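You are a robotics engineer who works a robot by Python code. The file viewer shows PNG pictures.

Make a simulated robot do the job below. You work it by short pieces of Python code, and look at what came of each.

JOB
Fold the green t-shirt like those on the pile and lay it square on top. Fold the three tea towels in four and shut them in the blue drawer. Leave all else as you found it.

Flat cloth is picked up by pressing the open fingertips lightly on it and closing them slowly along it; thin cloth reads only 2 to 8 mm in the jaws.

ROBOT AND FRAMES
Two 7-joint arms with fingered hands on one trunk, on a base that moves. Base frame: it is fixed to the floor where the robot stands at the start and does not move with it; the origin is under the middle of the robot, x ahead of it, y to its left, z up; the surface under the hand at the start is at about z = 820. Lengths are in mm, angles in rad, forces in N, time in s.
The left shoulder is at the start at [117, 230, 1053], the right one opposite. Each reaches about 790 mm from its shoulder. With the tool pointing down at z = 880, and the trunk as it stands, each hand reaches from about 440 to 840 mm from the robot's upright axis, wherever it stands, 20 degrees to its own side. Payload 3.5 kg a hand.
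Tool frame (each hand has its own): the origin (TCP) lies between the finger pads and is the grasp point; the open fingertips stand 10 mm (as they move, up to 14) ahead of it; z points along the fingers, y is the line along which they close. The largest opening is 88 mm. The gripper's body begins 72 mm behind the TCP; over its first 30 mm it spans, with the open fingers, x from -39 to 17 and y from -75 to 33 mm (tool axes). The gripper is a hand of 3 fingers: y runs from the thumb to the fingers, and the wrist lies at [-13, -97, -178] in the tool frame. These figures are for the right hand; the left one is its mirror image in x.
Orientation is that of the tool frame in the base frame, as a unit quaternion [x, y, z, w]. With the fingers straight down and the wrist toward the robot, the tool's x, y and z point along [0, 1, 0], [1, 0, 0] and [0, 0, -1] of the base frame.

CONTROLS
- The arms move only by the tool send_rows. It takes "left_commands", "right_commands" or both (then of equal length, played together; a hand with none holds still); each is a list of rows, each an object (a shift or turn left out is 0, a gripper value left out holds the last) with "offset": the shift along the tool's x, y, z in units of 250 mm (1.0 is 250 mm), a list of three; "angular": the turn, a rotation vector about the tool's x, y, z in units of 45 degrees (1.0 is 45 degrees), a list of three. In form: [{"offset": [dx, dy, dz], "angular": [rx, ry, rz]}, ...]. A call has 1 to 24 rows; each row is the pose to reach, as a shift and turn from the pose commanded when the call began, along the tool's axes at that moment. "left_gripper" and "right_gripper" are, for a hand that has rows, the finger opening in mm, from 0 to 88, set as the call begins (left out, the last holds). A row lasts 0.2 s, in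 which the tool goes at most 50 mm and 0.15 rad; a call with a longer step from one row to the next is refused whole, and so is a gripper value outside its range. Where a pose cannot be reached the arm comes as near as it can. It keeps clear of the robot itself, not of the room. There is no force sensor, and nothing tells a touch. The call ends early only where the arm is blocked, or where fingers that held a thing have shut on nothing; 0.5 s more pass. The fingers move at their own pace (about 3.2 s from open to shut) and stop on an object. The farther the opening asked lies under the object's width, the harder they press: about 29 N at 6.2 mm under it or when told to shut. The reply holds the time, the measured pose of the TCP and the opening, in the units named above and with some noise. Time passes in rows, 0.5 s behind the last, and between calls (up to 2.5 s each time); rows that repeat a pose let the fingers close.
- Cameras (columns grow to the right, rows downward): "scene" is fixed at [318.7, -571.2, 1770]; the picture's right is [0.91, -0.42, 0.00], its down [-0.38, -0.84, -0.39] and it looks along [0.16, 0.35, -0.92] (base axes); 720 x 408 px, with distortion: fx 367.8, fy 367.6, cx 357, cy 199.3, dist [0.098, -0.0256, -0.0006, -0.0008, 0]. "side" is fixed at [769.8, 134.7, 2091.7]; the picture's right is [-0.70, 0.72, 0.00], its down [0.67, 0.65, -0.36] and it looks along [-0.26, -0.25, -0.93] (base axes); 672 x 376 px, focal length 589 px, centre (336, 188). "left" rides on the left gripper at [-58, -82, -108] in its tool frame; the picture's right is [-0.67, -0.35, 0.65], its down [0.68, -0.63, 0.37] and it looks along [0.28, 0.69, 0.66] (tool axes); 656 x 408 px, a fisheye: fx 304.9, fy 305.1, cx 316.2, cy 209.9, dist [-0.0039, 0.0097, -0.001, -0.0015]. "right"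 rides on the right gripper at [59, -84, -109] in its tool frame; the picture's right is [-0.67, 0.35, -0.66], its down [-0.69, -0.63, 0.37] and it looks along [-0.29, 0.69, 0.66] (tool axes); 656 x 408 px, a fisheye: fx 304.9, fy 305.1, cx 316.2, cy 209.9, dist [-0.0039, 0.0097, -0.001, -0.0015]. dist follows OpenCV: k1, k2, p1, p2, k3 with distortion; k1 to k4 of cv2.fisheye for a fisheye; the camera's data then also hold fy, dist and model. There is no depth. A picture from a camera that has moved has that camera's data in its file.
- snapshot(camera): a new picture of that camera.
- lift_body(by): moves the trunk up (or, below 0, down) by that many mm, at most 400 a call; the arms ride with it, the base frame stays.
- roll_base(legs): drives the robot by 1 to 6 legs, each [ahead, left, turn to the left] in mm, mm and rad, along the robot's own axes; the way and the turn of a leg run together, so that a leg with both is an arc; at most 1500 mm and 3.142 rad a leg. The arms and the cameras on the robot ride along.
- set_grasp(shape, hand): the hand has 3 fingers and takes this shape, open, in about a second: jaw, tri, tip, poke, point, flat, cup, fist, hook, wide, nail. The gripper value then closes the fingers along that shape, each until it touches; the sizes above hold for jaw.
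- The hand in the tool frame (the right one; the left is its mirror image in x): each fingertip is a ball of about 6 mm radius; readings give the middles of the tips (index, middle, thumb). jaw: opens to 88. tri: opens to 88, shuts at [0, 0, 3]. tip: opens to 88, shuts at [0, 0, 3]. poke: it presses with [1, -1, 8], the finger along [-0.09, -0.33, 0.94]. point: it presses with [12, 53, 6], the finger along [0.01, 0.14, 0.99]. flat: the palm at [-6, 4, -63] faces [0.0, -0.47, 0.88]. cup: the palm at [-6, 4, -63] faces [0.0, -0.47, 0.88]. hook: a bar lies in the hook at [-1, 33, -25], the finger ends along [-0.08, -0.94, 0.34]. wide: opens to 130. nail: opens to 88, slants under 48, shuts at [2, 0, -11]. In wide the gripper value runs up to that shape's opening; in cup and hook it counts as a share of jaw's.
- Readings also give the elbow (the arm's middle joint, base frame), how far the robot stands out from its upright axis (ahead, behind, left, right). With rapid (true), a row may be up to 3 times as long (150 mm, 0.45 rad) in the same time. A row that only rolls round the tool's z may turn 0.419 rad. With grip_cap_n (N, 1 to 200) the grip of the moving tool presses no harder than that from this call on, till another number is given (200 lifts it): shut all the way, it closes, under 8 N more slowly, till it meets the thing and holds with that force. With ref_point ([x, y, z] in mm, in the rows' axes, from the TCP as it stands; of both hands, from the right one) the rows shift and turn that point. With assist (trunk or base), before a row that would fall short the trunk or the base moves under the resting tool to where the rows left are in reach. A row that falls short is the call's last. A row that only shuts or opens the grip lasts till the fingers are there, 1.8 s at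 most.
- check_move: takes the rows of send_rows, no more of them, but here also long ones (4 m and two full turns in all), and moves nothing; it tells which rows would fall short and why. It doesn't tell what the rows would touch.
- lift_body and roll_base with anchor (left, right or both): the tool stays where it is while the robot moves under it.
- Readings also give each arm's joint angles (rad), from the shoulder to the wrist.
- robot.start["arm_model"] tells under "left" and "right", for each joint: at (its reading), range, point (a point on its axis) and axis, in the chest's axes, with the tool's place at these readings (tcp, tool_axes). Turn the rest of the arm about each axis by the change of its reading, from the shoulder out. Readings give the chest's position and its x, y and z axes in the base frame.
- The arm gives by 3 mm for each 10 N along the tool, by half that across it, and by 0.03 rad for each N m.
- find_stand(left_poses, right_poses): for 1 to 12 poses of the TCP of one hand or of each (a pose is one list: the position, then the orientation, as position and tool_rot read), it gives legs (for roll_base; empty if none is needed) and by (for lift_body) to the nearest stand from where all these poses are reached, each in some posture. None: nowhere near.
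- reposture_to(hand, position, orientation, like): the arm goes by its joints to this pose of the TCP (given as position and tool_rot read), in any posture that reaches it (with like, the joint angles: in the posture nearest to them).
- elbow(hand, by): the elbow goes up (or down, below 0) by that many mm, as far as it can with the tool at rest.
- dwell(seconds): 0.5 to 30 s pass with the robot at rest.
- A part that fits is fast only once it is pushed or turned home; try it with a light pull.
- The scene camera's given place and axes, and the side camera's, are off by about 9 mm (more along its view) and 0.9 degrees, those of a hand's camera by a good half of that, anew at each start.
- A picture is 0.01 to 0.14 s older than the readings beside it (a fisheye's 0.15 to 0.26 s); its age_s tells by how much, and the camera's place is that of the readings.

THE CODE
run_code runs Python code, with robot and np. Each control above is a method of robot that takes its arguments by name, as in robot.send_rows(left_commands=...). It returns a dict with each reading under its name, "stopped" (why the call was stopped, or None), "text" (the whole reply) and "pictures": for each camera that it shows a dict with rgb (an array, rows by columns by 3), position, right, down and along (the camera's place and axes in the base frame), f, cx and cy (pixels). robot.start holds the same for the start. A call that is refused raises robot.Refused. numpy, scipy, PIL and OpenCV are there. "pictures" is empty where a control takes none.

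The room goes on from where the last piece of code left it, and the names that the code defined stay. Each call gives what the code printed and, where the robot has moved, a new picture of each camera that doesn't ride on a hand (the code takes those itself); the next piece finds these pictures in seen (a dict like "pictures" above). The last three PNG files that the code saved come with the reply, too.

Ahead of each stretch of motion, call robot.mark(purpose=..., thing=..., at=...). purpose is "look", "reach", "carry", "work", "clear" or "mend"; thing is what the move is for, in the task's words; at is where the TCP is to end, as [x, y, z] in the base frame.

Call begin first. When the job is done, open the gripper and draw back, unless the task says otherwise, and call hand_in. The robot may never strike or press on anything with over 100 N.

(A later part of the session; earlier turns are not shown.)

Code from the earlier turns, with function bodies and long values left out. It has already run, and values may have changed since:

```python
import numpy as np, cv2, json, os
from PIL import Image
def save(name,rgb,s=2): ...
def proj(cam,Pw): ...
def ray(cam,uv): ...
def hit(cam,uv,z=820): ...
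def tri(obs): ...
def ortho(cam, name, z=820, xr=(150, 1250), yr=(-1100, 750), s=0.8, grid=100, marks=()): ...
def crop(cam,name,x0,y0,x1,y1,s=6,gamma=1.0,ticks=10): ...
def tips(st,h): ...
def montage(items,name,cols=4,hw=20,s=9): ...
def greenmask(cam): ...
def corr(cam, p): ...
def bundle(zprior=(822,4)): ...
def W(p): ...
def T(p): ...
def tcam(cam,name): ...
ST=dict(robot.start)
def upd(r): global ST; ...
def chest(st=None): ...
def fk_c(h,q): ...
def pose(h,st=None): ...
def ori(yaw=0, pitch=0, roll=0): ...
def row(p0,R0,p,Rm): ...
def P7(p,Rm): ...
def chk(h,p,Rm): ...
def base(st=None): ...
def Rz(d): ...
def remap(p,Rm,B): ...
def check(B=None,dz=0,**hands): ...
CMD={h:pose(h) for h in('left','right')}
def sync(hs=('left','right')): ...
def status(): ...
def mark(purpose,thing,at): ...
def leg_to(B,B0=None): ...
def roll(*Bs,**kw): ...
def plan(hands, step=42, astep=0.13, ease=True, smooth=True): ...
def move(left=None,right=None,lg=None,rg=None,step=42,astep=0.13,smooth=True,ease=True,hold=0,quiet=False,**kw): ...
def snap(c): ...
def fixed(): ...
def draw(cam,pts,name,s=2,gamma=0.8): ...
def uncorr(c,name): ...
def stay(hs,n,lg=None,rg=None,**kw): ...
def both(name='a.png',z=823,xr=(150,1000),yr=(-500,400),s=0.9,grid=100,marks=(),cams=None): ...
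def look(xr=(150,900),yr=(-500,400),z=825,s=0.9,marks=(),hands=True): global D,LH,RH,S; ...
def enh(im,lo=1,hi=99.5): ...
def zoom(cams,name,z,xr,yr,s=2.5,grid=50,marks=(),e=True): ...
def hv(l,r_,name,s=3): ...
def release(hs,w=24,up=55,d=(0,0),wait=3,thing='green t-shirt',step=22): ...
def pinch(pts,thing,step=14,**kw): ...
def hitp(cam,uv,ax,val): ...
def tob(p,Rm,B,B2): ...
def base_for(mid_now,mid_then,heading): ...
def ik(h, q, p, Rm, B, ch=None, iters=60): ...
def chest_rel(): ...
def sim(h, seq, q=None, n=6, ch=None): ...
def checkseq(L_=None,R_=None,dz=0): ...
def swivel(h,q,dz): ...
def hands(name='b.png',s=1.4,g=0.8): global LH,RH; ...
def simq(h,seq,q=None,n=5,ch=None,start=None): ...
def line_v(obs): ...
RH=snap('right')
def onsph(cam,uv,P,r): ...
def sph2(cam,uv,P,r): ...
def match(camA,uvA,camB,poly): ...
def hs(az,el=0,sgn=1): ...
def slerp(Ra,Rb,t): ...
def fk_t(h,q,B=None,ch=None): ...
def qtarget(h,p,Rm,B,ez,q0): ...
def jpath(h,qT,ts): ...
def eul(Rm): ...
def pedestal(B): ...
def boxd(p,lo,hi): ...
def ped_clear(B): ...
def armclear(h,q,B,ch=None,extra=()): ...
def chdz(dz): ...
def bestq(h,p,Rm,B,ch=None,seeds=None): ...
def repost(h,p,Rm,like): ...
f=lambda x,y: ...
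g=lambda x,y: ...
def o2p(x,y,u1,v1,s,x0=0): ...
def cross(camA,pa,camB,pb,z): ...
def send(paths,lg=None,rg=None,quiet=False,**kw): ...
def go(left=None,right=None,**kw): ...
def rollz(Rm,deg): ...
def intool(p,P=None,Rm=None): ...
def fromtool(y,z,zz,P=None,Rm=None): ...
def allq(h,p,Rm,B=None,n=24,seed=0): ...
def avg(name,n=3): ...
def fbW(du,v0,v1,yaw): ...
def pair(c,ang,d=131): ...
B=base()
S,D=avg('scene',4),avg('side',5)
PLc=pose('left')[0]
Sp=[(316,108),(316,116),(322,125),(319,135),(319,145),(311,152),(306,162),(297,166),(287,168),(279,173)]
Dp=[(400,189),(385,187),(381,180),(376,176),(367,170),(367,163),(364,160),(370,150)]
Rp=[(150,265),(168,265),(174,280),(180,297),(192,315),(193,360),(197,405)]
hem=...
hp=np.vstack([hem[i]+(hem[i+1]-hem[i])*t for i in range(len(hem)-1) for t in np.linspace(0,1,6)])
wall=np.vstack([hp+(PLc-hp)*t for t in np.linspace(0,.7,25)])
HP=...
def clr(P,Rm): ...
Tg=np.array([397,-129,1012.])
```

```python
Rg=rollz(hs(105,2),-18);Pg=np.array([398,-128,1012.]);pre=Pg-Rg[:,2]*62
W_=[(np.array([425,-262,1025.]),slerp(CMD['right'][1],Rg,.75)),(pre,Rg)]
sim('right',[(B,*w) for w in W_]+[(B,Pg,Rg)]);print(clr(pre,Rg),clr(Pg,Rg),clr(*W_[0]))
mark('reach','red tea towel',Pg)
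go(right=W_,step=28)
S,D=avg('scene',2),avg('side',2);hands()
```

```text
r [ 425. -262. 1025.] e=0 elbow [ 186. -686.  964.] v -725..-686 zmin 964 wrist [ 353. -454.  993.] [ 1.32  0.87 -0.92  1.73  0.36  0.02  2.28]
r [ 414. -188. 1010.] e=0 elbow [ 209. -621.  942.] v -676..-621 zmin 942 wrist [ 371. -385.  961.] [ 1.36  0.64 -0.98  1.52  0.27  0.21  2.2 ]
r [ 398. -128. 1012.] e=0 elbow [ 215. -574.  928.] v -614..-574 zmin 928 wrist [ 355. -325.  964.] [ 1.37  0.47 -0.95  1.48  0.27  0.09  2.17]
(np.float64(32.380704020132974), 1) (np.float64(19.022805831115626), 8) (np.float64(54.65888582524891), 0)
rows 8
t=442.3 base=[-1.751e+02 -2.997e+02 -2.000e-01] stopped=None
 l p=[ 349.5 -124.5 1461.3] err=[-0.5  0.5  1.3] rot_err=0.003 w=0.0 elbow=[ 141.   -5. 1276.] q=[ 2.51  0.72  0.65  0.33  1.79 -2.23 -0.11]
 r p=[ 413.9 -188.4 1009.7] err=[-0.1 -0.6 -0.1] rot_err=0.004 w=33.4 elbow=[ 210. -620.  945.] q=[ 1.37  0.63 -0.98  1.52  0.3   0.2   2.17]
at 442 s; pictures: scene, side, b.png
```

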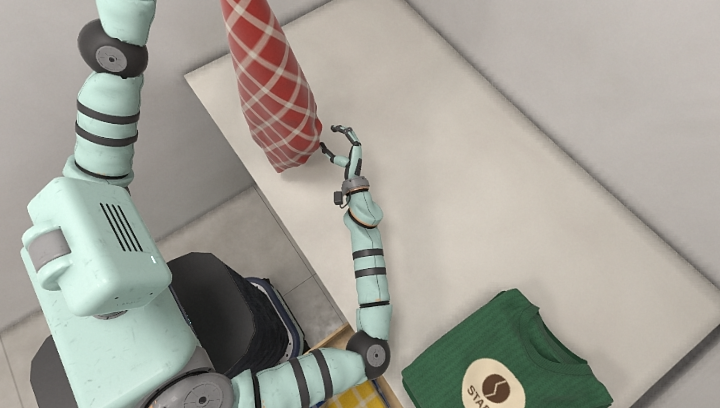

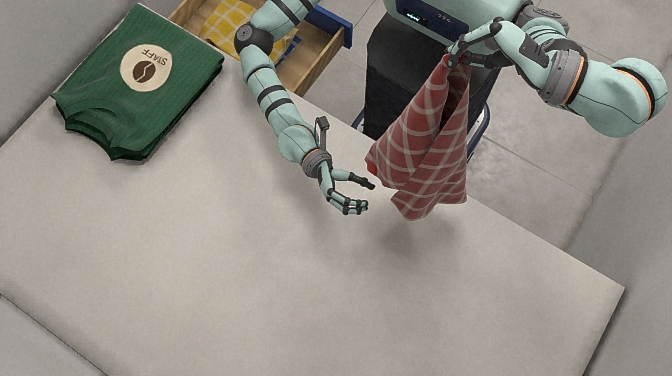

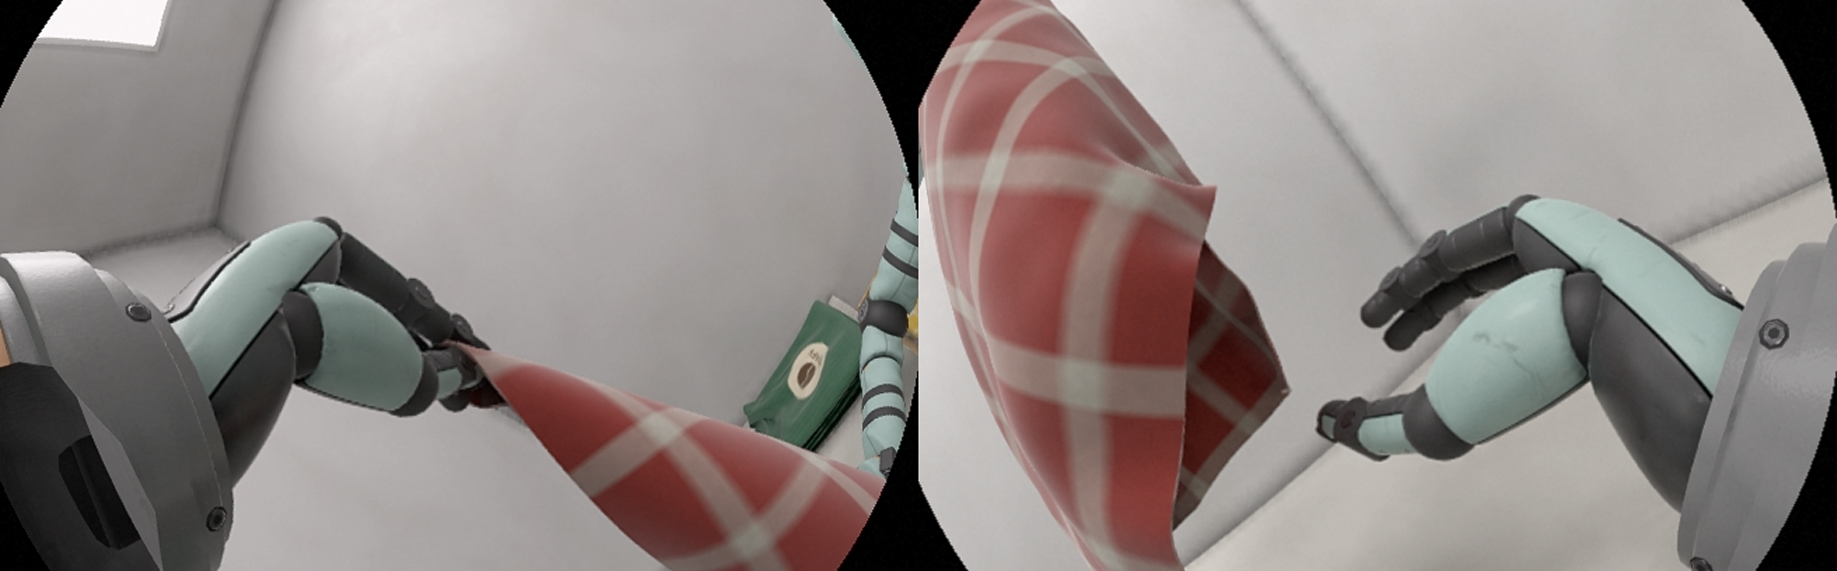

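```python
S,D=avg('scene',2),avg('side',4);hands()
a=crop(D,None,340,160,450,230,s=9,gamma=0.6);b=crop(RH,None,160,150,340,390,s=4,gamma=0.5)
Image.fromarray(a).save('d.png');Image.fromarray(b).save('c.png')
```

```text
at 442 s; pictures: b.png, d.png, c.png
```

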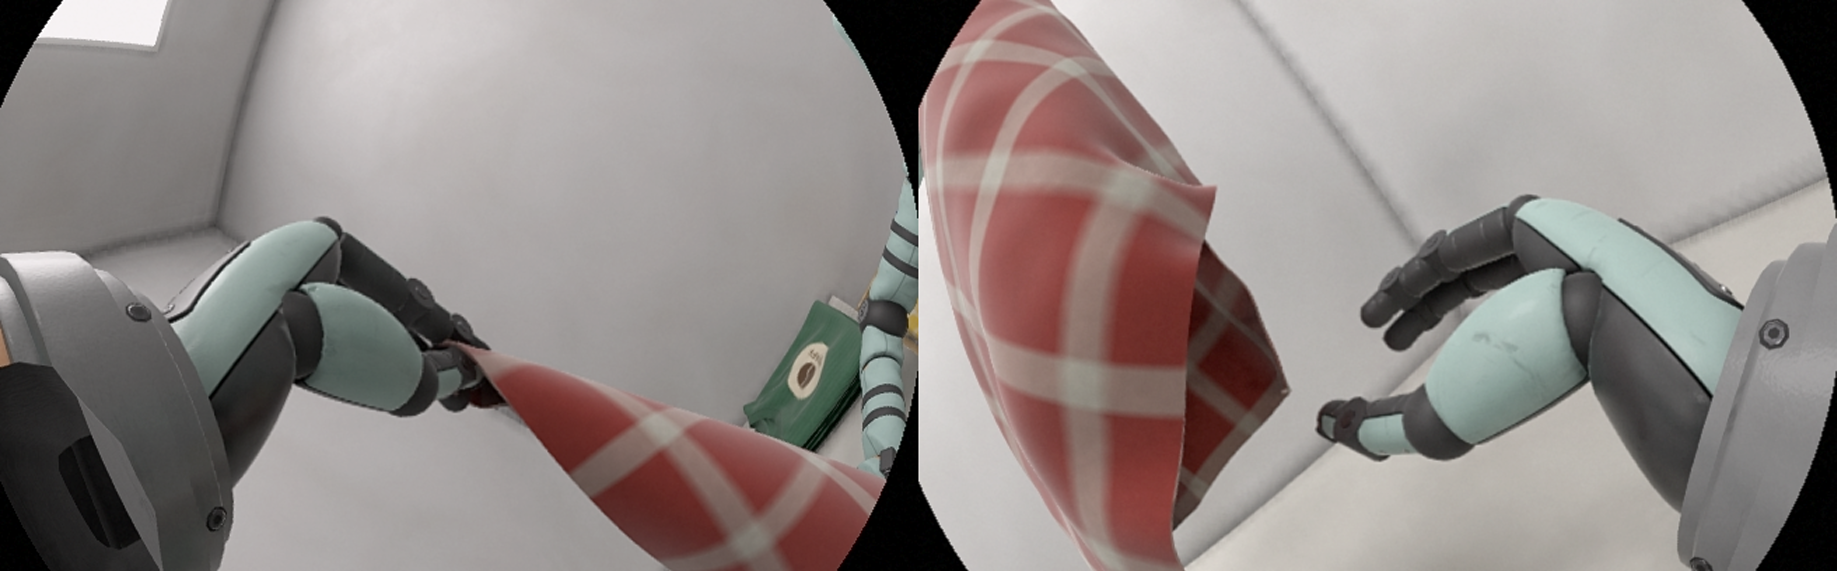

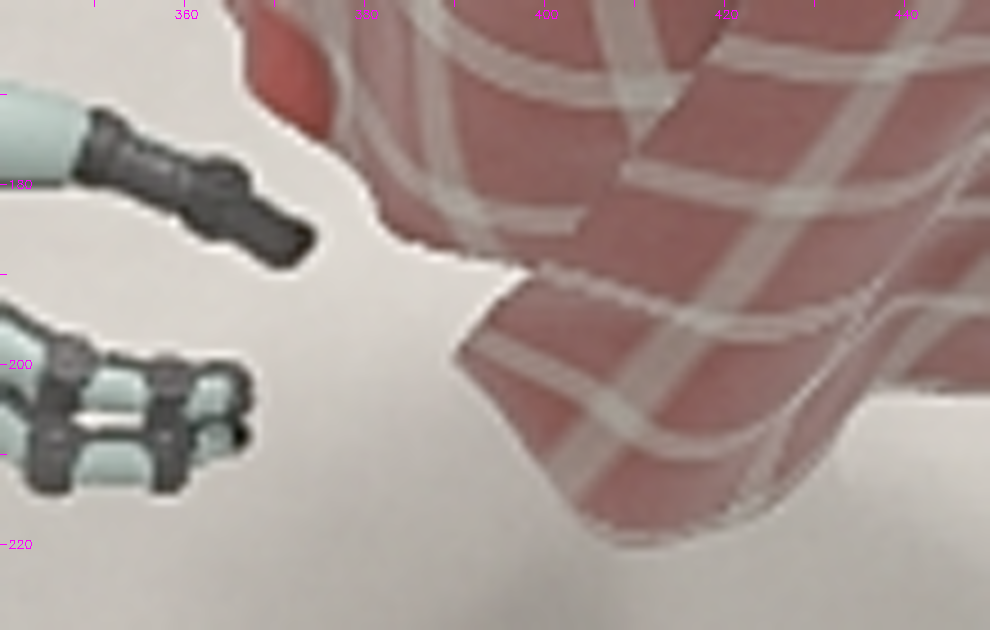

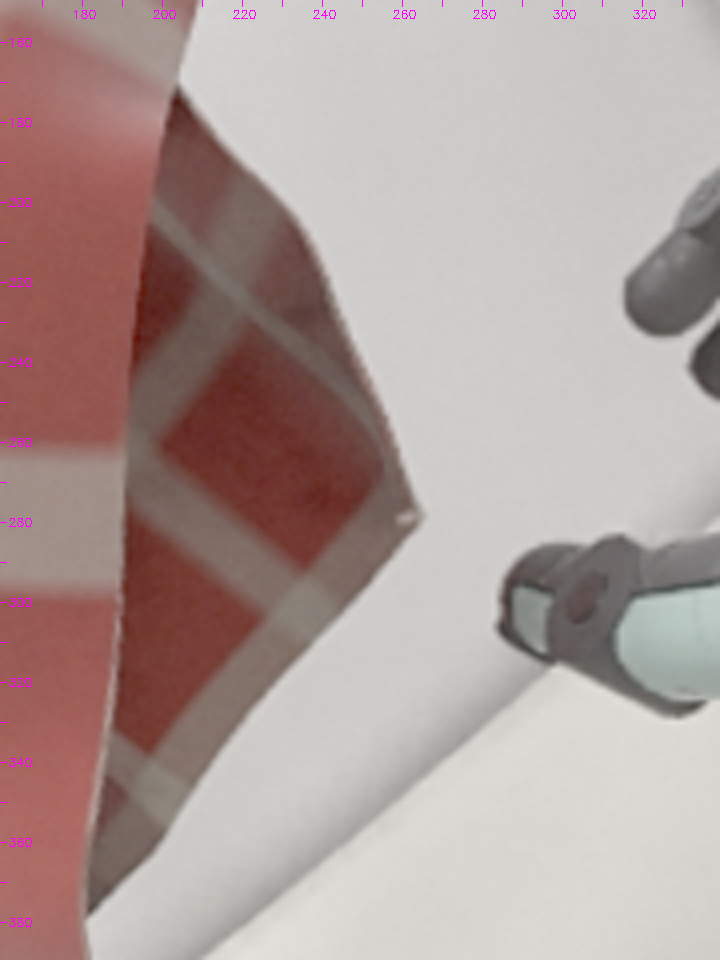

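```python
P0,R0=pose('right')
for nm,a,b in (('X1',(220,224),(408,205)),('hem50',(226,196),(392.5,197)),('s1 short',(262,274),(402,214)),('X2',(193,263),(426,205)),('s2 short',(240,306),(423,216)),('corner?',(259,279),(390,199))):
    p,e=tri([(RH,a),(D,b)]);print(nm,p.round(),np.round(e,1),intool(p,P0,R0),round(np.linalg.norm(p-PLc)))
d=ray(RH,(259,279));o=np.asarray(RH['position'])
for t in (150,165,180,195,210,225): p=o+d*t;print(t,p.round(),proj(D,p).round(1),intool(p,P0,R0),round(np.linalg.norm(p-PLc)))
```

```text
X1 [ 407. -105. 1060.] [2.3 2.3] [40. 29. 83.] 406
hem50 [ 412. -136. 1069.] [1.4 1.4] [51. 29. 53.] 397
s1 short [ 412. -110. 1013.] [1.3 1.3] [-4. 18. 77.] 452
X2 [ 382.  -78. 1048.] [0.1 0.1] [ 33.   8. 116.] 417
s2 short [ 390.  -75. 1000.] [3.2 3.2] [-15.   2. 115.] 465
corner? [ 398. -144. 1016.] [0.3 0.3] [ 6. -2. 47.] 448
150 [ 390. -172. 1020.] [379.9 187.6] [ 15. -16.  22.] 446
165 [ 394. -158. 1018.] [384.9 193.5] [10. -9. 35.] 447
180 [ 398. -144. 1016.] [389.9 199.4] [ 6. -2. 47.] 448
195 [ 403. -130. 1014.] [394.9 205.3] [ 1.  5. 60.] 450
210 [ 407. -116. 1012.] [400.  211.2] [-3. 12. 72.] 452
225 [ 412. -101. 1010.] [405.  217.2] [-8. 19. 85.] 455
at 442 s; pictures: none, as the robot has not moved
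```

```python
Pc=CMD['right'][0].copy()
W_=[(Pc+Rg@np.array([11,7,34.]),Rg),(Pc+Rg@np.array([14,11,57.5]),Rg)]
sim('right',[(B,*w) for w in W_])
go(right=W_,rg=38,step=18)
S,D=avg('scene',2),avg('side',3);hands()
a=crop(D,None,340,160,450,230,s=9,gamma=0.6);b=crop(RH,None,200,150,380,370,s=4,gamma=0.5)
Image.fromarray(a).save('d.png');Image.fromarray(b).save('c.png')
```

```text
r [ 409. -155. 1024.] e=0 elbow [ 217. -596.  946.] v -617..-596 zmin 944 wrist [ 366. -352.  975.] [ 1.4   0.56 -0.97  1.5   0.32  0.13  2.18]
r [ 405. -131. 1029.] e=0 elbow [ 221. -576.  945.] v -592..-576 zmin 945 wrist [ 363. -328.  980.] [ 1.42  0.5  -0.96  1.47  0.32  0.09  2.17]
rows 5
t=443.7 base=[-1.751e+02 -2.997e+02 -2.000e-01] stopped=None
 l p=[ 349.6 -124.1 1461.2] err=[-0.4  0.9  1.2] rot_err=0.003 w=0.0 elbow=[ 142.   -5. 1276.] q=[ 2.51  0.72  0.65  0.33  1.8  -2.23 -0.11]
 r p=[ 405.  -131.  1028.6] err=[-0.3  0.3  0.1] rot_err=0.004 w=36.4 elbow=[ 221. -573.  947.] q=[ 1.43  0.49 -0.96  1.46  0.33  0.09  2.16]
at 444 s; pictures: scene, side, b.png, d.png, c.png
```

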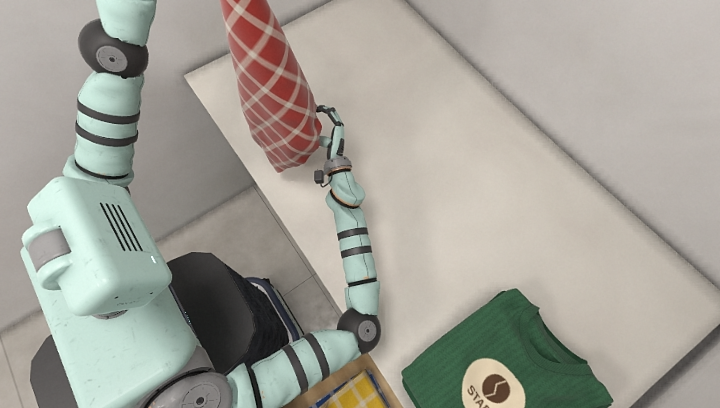

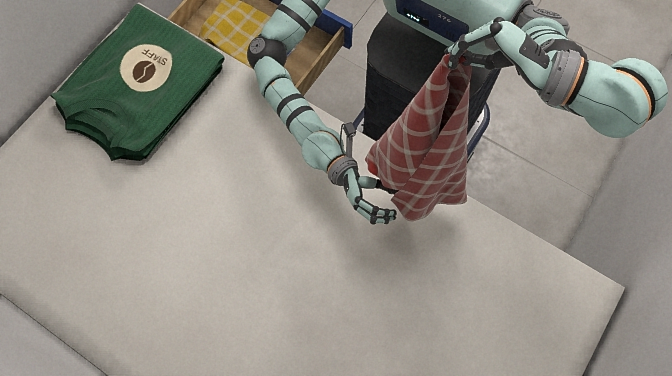

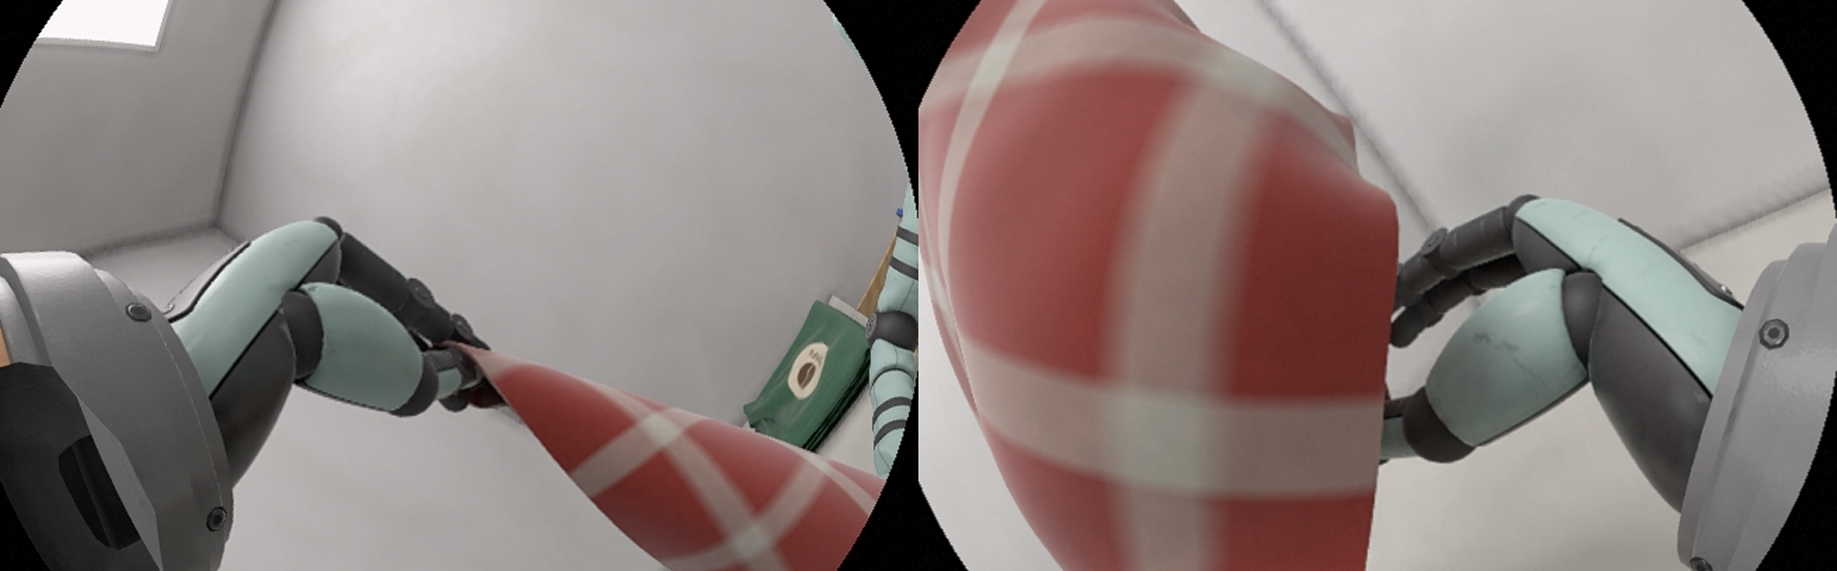

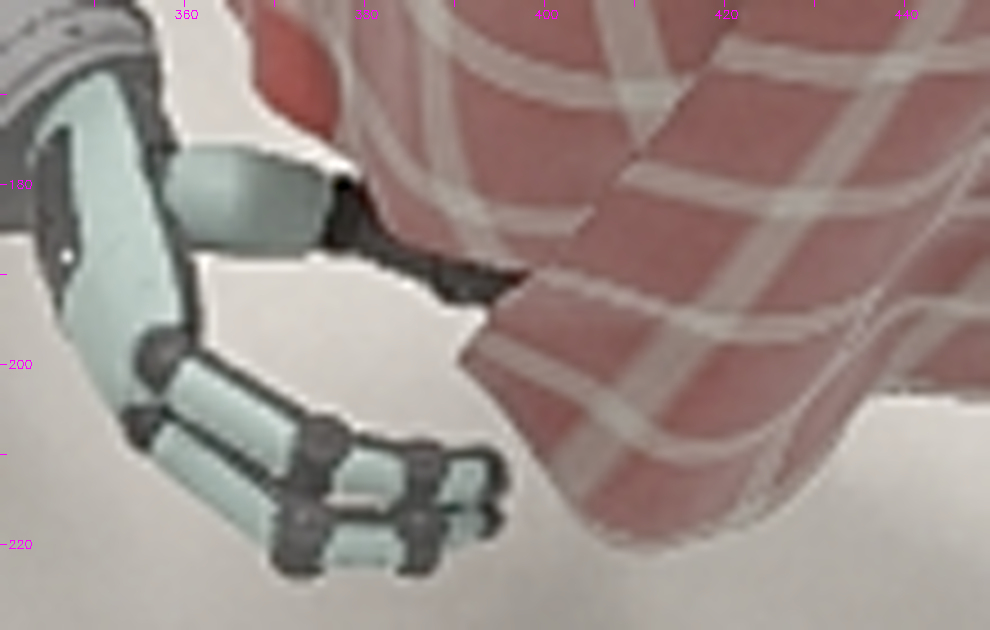

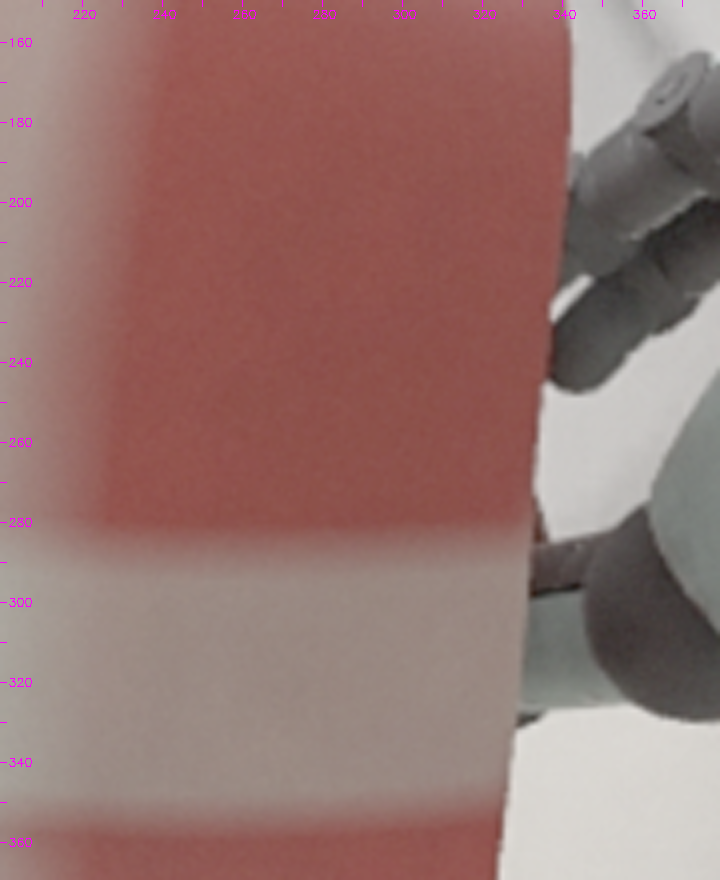

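```python
P0,R0=pose('right')
p,e=tri([(RH,(338,289)),(D,(390.5,199.5))]);print(intool(p,P0,R0),e)
mark('work','red tea towel',P0)
stay(['right'],1,rg=0);print(ST['right_fingertips'],np.linalg.norm(pose('left')[0]-pose('right')[0]))
S,D=avg('scene',2),avg('side',3);hands()
crop(D,'d.png',340,160,450,230,s=9,gamma=0.6)
vL,vR=48,-398
PLs=np.array([425,vL,1190.]);PRs=np.array([425,vR,1190.]);RLs=ori(-4,42,-15);RRs=ori(0,45)
qL,e,el=qtarget('left',PLs,RLs,B,1030,np.array([1.3,.85,.4,1.75,1.2,-1.8,.6]));print(qL.round(2),e,el.round())
qR,e,el=qtarget('right',PRs,RRs,B,1110,np.array([1.9,.7,-.6,1.9,1.05,-2.0,1.6]));print(qR.round(2),e,el.round())
ts=[.2,.4,.6,.8,1];JL=jpath('left',qL,ts);JR=jpath('right',qR,ts)
for (pl,Rl),(pr,Rr) in zip(JL,JR): print(pl.round(),eul(Rl),'|',pr.round(),eul(Rr))
```

```text
[ -8. -12. -10.] [0.07050412511669105, 0.07050412511666723]
rows 1
t=446.1 base=[-1.751e+02 -2.997e+02 -2.000e-01] stopped=None
 l p=[ 349.6 -124.2 1461.2] err=[-0.4  0.8  1.2] rot_err=0.003 w=0.0 elbow=[ 142.   -5. 1276.] q=[ 2.51  0.72  0.65  0.33  1.8  -2.23 -0.11]
 r p=[ 405.1 -131.4 1028.6] err=[-0.1 -0.1  0.1] rot_err=0.004 w=0.0 elbow=[ 221. -573.  947.] q=[ 1.43  0.49 -0.96  1.46  0.33  0.08  2.16]
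[[4.3, 1.1, 3.2], [-8.3, -2.1, 2.0], [-0.3, -2.8, 2.7]] 436.21326206340876
[ 1.03  1.37  0.15  1.79  1.62 -1.27  0.82] 0.0005117339455995687 [  75.  209. 1031.]
[ 1.83  0.94 -0.73  2.    1.2  -2.03  1.8 ] 0.0009498649497954444 [ 205. -662. 1111.]
[ 408.   -9. 1427.] [-59.  59.   2.] | [ 442. -154. 1061.] [ 4. 22. 78.]
[ 430.   79. 1383.] [-23.  58. -18.] | [ 464. -197. 1087.] [-2. 27. 63.]
[ 430.  117. 1340.] [ -5.  54. -24.] | [ 468. -254. 1115.] [-6. 32. 45.]
[ 430.  101. 1283.] [ -1.  49. -20.] | [ 455. -322. 1147.] [-5. 39. 25.]
[ 425.   48. 1190.] [ -4.  42. -15.] | [ 425. -398. 1190.] [ 0. 45. -0.]
at 447 s; pictures: scene, side, b.png, d.png
```

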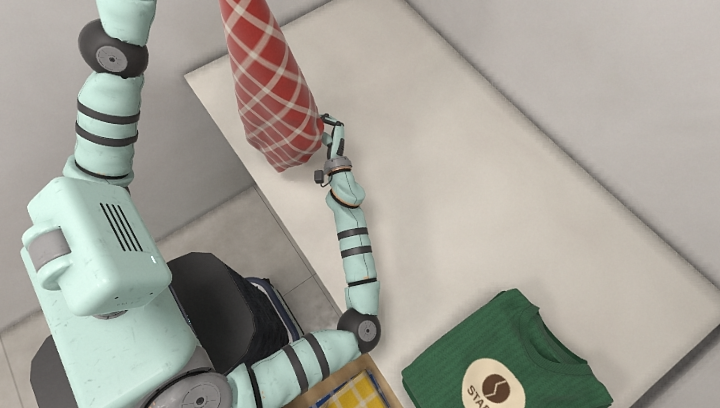

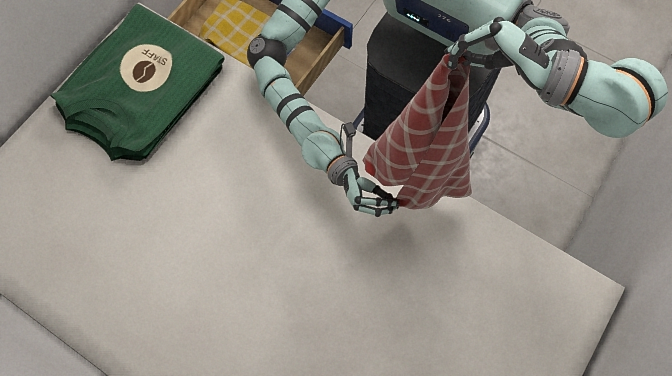

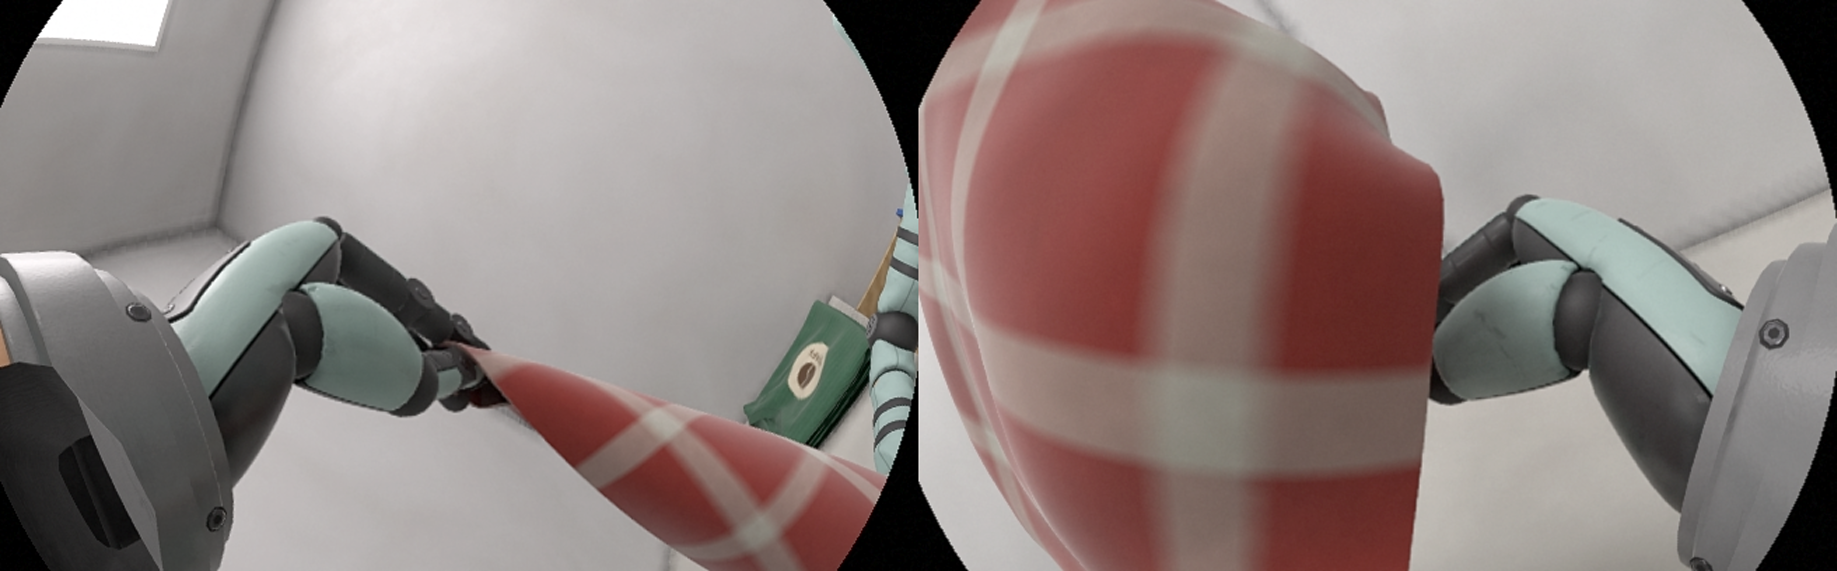

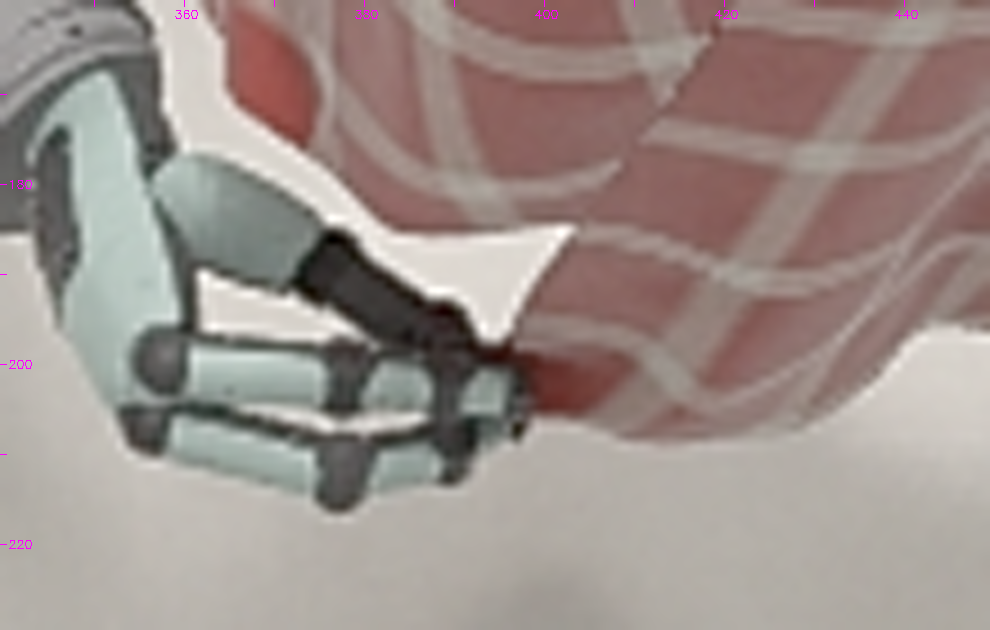

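```python
PR_=[(440,-190,1047),(450,-268,1080),(445,-333,1122),(435,-378,1165),PRs+[0,0,3]]
PL_=[(360,-100,1454),(380,-55,1426),(400,-10,1375),(418,28,1295),PLs+[0,0,3]]
JL=jpath('left',qL,[.06,.2,.45,.75,1]);JR=jpath('right',qR,[.14,.38,.62,.84,1])
WL=[(np.array(p,float),j[1]) for p,j in zip(PL_,JL)];WR=[(np.array(p,float),j[1]) for p,j in zip(PR_,JR)]
print([round(np.linalg.norm(a[0]-b[0])) for a,b in zip(WL,WR)])
sim('left',[(B,p,R_) for p,R_ in WL],n=3);sim('right',[(B,p,R_) for p,R_ in WR],n=3)
print(check(left=WL,right=WR))
```

```text
[424, 412, 413, 427, 446]
l [ 360. -100. 1454.] e=0 elbow [ 173.   -4. 1241.] v -5..-4 zmin 1241 wrist [ 305.   99. 1475.] [ 2.36  0.69  0.67  0.61  1.82 -2.25  0.09]
l [ 380.  -55. 1426.] e=0 elbow [ 207.    4. 1183.] v -4..4 zmin 1183 wrist [ 279.  126. 1432.] [ 2.13  0.66  0.66  1.02  1.75 -2.19  0.37]
l [ 400.  -10. 1375.] e=0 elbow [ 227.   15. 1113.] v 7..15 zmin 1113 wrist [ 238.  120. 1380.] [ 1.88  0.64  0.63  1.44  1.51 -2.14  0.67]
l [ 418.   28. 1295.] e=0 elbow [ 230.   27. 1044.] v 20..27 zmin 1044 wrist [ 228.  108. 1320.] [ 1.65  0.61  0.61  1.7   1.35 -2.18  0.78]
l [ 425.   48. 1193.] e=0 elbow [217.  39. 978.] v 32..39 zmin 978 wrist [ 240.  121. 1252.] [ 1.43  0.58  0.66  1.81  1.46 -2.3   0.79]
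r [ 440. -190. 1047.] e=0 elbow [ 219. -626.  981.] v -626..-594 zmin 956 wrist [ 365. -382. 1023.] [ 1.47  0.7  -0.97  1.59  0.38 -0.12  2.21]
r [ 450. -268. 1080.] e=0 elbow [ 198. -687. 1058.] v -687..-650 zmin 1005 wrist [ 324. -432. 1097.] [ 1.64  0.99 -1.07  1.85  0.56 -0.54  2.27]
r [ 445. -333. 1122.] e=0 elbow [ 166. -711. 1139.] v -711..-699 zmin 1090 wrist [ 280. -450. 1171.] [ 1.93  1.19 -1.23  1.99  0.88 -0.93  2.17]
r [ 435. -378. 1165.] e=0 elbow [ 147. -704. 1189.] v -710..-704 zmin 1159 wrist [ 246. -437. 1227.] [ 2.18  1.22 -1.32  2.02  1.14 -1.33  2.03]
r [ 425. -398. 1193.] e=0 elbow [ 143. -683. 1218.] v -697..-683 zmin 1200 wrist [ 226. -410. 1250.] [ 2.32  1.16 -1.39  2.01  1.25 -1.64  1.98]
every row is in reach
at 447 s; pictures: scene, side
```

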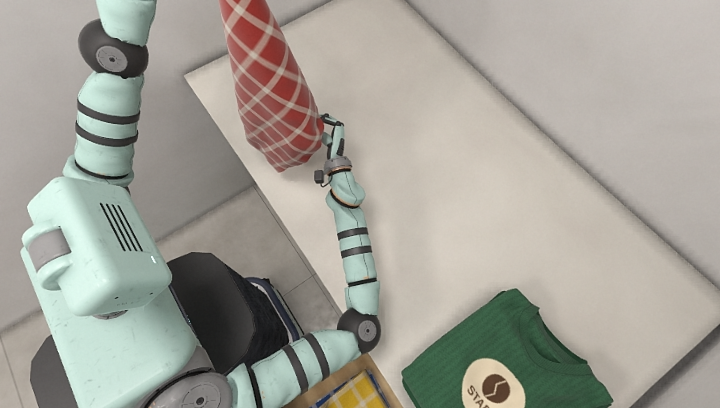

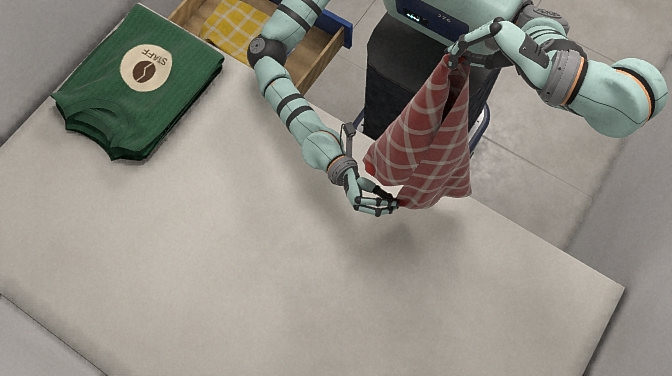

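```python
mark('work','red tea towel',PRs)
go(left=WL,right=WR,step=32,astep=0.12)
S,D=avg('scene',2),avg('side',2);hands()
```

```text
rows 18
t=450.8 base=[-1.751e+02 -2.997e+02 -2.000e-01] stopped=None
 l p=[ 423.8   48.1 1191.7] err=[-1.2  0.1 -1.3] rot_err=0.002 w=0.0 elbow=[217.  37. 980.] q=[ 1.44  0.58  0.66  1.81  1.46 -2.3   0.79]
 r p=[ 424.2 -398.2 1193.5] err=[-0.8 -0.2  0.5] rot_err=0.003 w=0.0 elbow=[ 137. -683. 1226.] q=[ 2.38  1.17 -1.44  2.    1.26 -1.61  1.98]
at 452 s; pictures: scene, side, b.png
```

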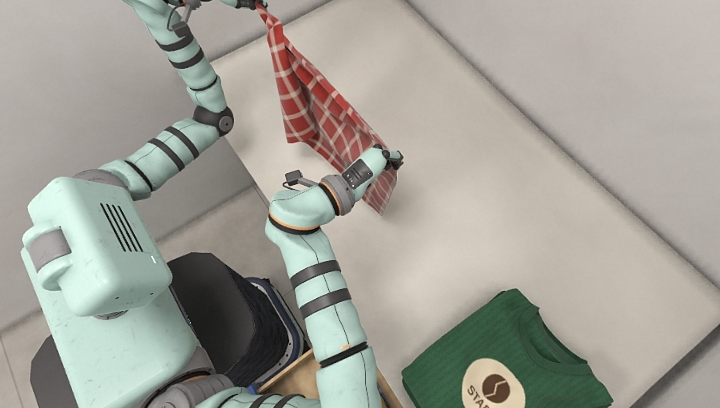

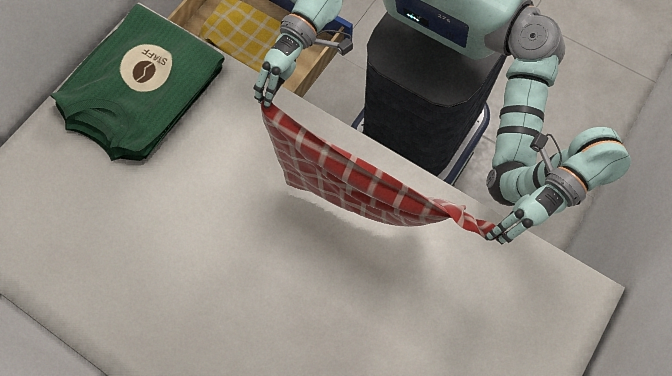

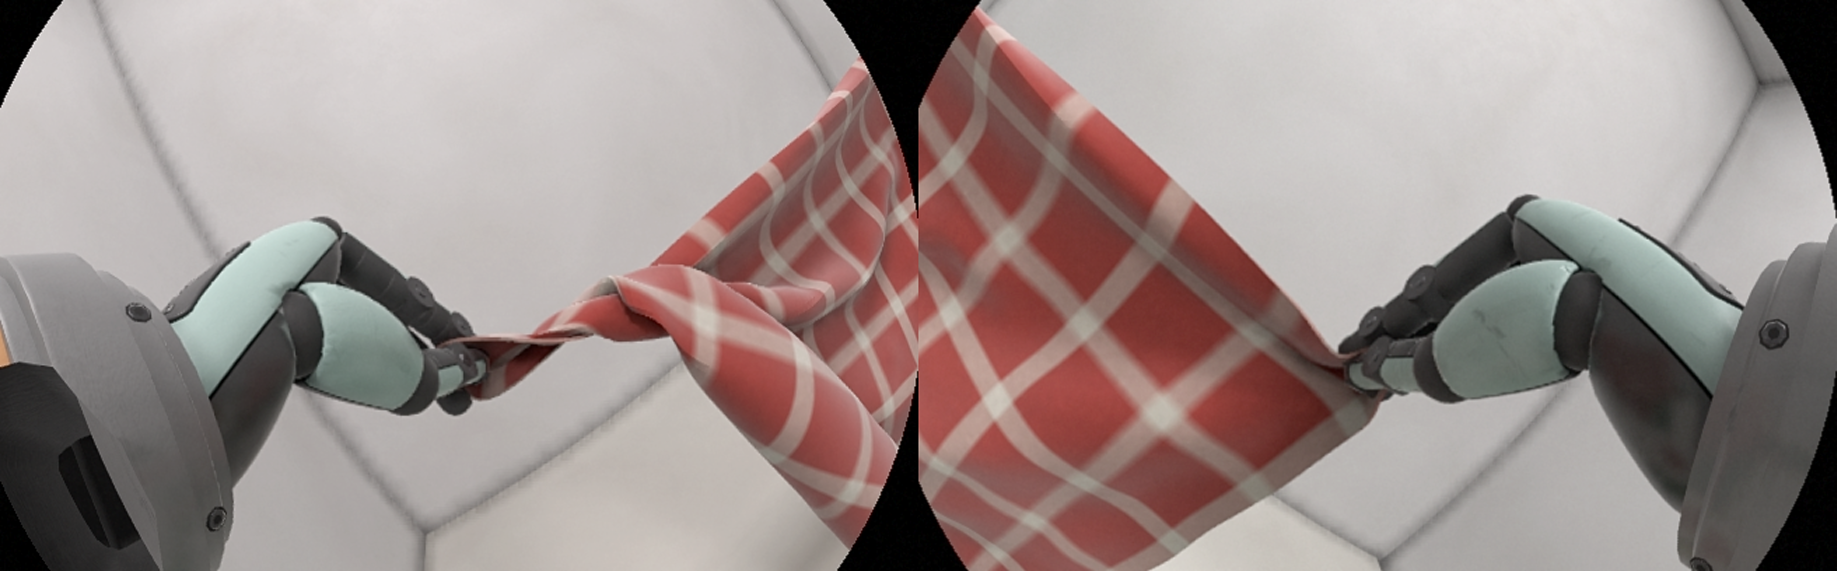

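```python
B=base()
for P,yaw,pitch in (((430,-450,1480),-15,50),((430,-480,1480),-20,50),((420,-480,1480),-25,45)):
    P=np.array(P,float);Rm=ori(yaw,pitch)
    r=simq('right',[(B,np.array([430,-425,1345.]),slerp(CMD['right'][1],Rm,.45)),(B,P,Rm)]);print(P,yaw,pitch,'E %.0f M %.2f'%(r['E'],r['M']),r['q'].round(2),fk_t('right',r['q'])[2][3].round())
for dz in (0,60):
  q0=swivel('left',ST['left_joint angles'],dz) if dz else None
  RL2=rollz(hs(-76,-12,-1),8)
  r=simq('left',[(B,np.array([432,-130,1125.]),slerp(CMD['left'][1],RL2,.5)),(B,np.array([408,-335,1078.]),RL2),(B,np.array([392,-405,1066.]),rollz(hs(-57,-21,-1),6))],q=q0)
  print(dz,'E %.0f M %.2f'%(r['E'],r['M']),r['Q'][[4,9,14]].round(2),[fk_t('left',q)[2][3].round().tolist() for q in r['Q'][[4,9,14]]])
```

```text
[ 430. -450. 1480.] -15 50 E 0 M 0.22 [ 2.75  0.8  -1.35  0.89  1.44 -1.66  1.29] [ 106. -563. 1311.]
[ 430. -480. 1480.] -20 50 E 0 M 0.22 [ 2.75  0.82 -1.37  0.89  1.42 -1.71  1.32] [ 105. -570. 1311.]
[ 420. -480. 1480.] -25 45 E 0 M 0.17 [ 2.8   0.71 -1.4   0.7   1.49 -1.82  1.31] [  99. -536. 1318.]
0 E 0 M 0.02 [[ 1.3   0.16  0.5   2.02  1.26 -2.17  1.27]
 [ 1.1  -0.38  0.22  2.04  0.74 -1.66  1.41]
 [ 1.12 -0.38 -0.24  1.94  0.12 -1.73  1.93]] [[206.0, -73.0, 901.0], [115.0, -211.0, 847.0], [110.0, -224.0, 854.0]]
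60 E 2 M 0.02 [[ 1.65 -0.23  0.99  2.04  1.   -2.44  0.91]
 [ 1.1  -0.38  0.22  2.04  0.74 -1.66  1.41]
 [ 1.12 -0.38 -0.24  1.94  0.12 -1.73  1.93]] [[199.0, -200.0, 971.0], [115.0, -212.0, 848.0], [110.0, -224.0, 854.0]]
at 452 s; pictures: none, as the robot has not moved
```

```python
for Rm,nm in ((ori(-25,45,-10),'a'),(ori(-45,35,-10),'b'),(ori(-50,25,0),'c')):
    r=simq('left',[(B,np.array([428,-130,1135.]),slerp(CMD['left'][1],Rm,.5)),(B,np.array([412,-300,1082.]),Rm)])
    print(nm,'E %.0f M %.2f'%(r['E'],r['M']),r['Q'][[4,9]].round(2).tolist(),[fk_t('left',q)[2][3].round().tolist() for q in r['Q'][[4,9]]],fk_t('left',r['q'])[2][5].round())
    for dz in (0,80,140):
        q0=swivel('left',r['q'],dz) if dz else r['q']
        r2=simq('left',[(B,np.array([392,-375,1066.]),rollz(hs(-57,-21,-1),8))],q=q0,start=(B,np.array([412,-300,1082.]),Rm))
        print('    ',dz,fk_t('left',q0)[2][3].round(),'E %.0f M %.2f'%(r2['E'],r2['M']),r2['q'].round(2),fk_t('left',r2['q'])[2][3].round())
```

```text
a E 0 M 0.34 [[1.31, 0.21, 0.4, 2.07, 1.18, -2.12, 0.77], [1.19, -0.06, 0.03, 2.07, 0.79, -1.78, 0.66]] [[210.0, -62.0, 908.0], [170.0, -138.0, 862.0]] [ 253. -177. 1134.]
     0 [ 170. -138.  862.] E 0 M 0.02 [ 1.07 -0.38 -0.18  2.03  0.17 -1.73  1.8 ] [ 105. -220.  845.]
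     80 [209.  33. 943.] E 0 M 0.38 [ 1.18 -0.02 -0.38  2.03  0.43 -1.87  2.25] [ 168. -137.  860.]
     140 [ 207.   75. 1003.] E 0 M 0.42 [ 1.3   0.22 -0.54  2.04  0.6  -1.91  2.55] [203. -81. 897.]
b E 0 M 0.39 [[1.37, 0.28, 0.45, 1.93, 1.46, -2.24, 0.79], [1.35, -0.01, 0.24, 1.83, 1.34, -2.08, 0.6]] [[219.0, -46.0, 929.0], [198.0, -133.0, 904.0]] [ 314. -139. 1168.]
     0 [ 198. -133.  904.] E 0 M 0.02 [ 1.07 -0.38 -0.18  2.03  0.17 -1.73  1.8 ] [ 105. -220.  845.]
     80 [ 142. -280.  985.] E 2 M 0.02 [ 1.07 -0.38 -0.18  2.03  0.17 -1.73  1.8 ] [ 105. -220.  845.]
     140 [ 117. -310. 1045.] E 341 M 0.02 [ 1.07 -0.38 -0.18  2.03  0.17 -1.73  1.8 ] [ 105. -220.  845.]
c E 0 M 0.48 [[1.4, 0.33, 0.38, 1.9, 1.51, -2.32, 0.83], [1.44, 0.08, 0.13, 1.76, 1.42, -2.25, 0.7]] [[224.0, -35.0, 943.0], [217.0, -118.0, 936.0]] [ 314. -162. 1203.]
     0 [ 217. -118.  936.] E 0 M 0.02 [ 1.07 -0.38 -0.18  2.03  0.17 -1.73  1.8 ] [ 105. -220.  845.]
     80 [ 225.   38. 1016.] E 0 M 0.46 [ 1.28  0.18 -0.51  2.04  0.58 -1.91  2.5 ] [198. -90. 889.]
     140 [ 209.   74. 1077.] E 0 M 0.18 [ 1.45  0.44 -0.73  2.05  0.74 -1.89  2.82] [227. -36. 953.]
at 452 s; pictures: none, as the robot has not moved
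```

```python
PR2=np.array([430,-440,1480.]);RR2=ori(-15,50);RL2=ori(-48,25,8);PL2=np.array([410,-290,1088.])
WL=[(np.array([425,-120,1135.]),slerp(CMD['left'][1],RL2,.55)),(PL2,RL2)];WR=[(np.array([430,-418,1350.]),slerp(CMD['right'][1],RR2,.45)),(PR2,RR2)]
print([round(np.linalg.norm(a[0]-b[0])) for a,b in zip(WL,WR)])
sim('left',[(B,*w) for w in WL])
mark('mend','red tea towel',PR2)
go(left=WL,right=WR,step=36)
hands('a.png')
stay(['left'],6,lg=34)
S,D=avg('scene',2),avg('side',2);hands()
```

```text
[367, 420]
l [ 425. -120. 1135.] e=0 elbow [223. -27. 944.] v -27..29 zmin 944 wrist [ 271.  -15. 1227.] [ 1.39  0.36  0.37  1.93  1.51 -2.35  0.81]
l [ 410. -290. 1088.] e=0 elbow [ 218. -111.  937.] v -111..-40 zmin 936 wrist [ 289. -173. 1209.] [ 1.44  0.11  0.05  1.84  1.33 -2.27  0.73]
rows 11
t=456.1 base=[-1.751e+02 -2.997e+02 -2.000e-01] stopped=None
 l p=[ 409.4 -290.  1088. ] err=[-0.6  0.   0. ] rot_err=0.002 w=0.0 elbow=[225. -84. 947.] q=[ 1.45  0.22 -0.04  1.84  1.37 -2.17  0.78]
 r p=[ 429.5 -439.6 1480.6] err=[-0.5  0.4  0.6] rot_err=0.005 w=0.0 elbow=[ 105. -553. 1313.] q=[ 2.76  0.76 -1.33  0.85  1.42 -1.66  1.28]
rows 6
t=459.3 base=[-1.751e+02 -2.997e+02 -2.000e-01] stopped=None
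 l p=[ 409.2 -289.8 1088.1] err=[-0.8  0.2  0.1] rot_err=0.003 w=35.7 elbow=[225. -84. 947.] q=[ 1.45  0.23 -0.04  1.84  1.37 -2.17  0.78]
 r p=[ 429.4 -439.7 1480.7] err=[-0.6  0.3  0.7] rot_err=0.005 w=0.0 elbow=[ 105. -553. 1313.] q=[ 2.76  0.76 -1.33  0.85  1.42 -1.66  1.28]
at 461 s; pictures: scene, side, a.png, b.png
```

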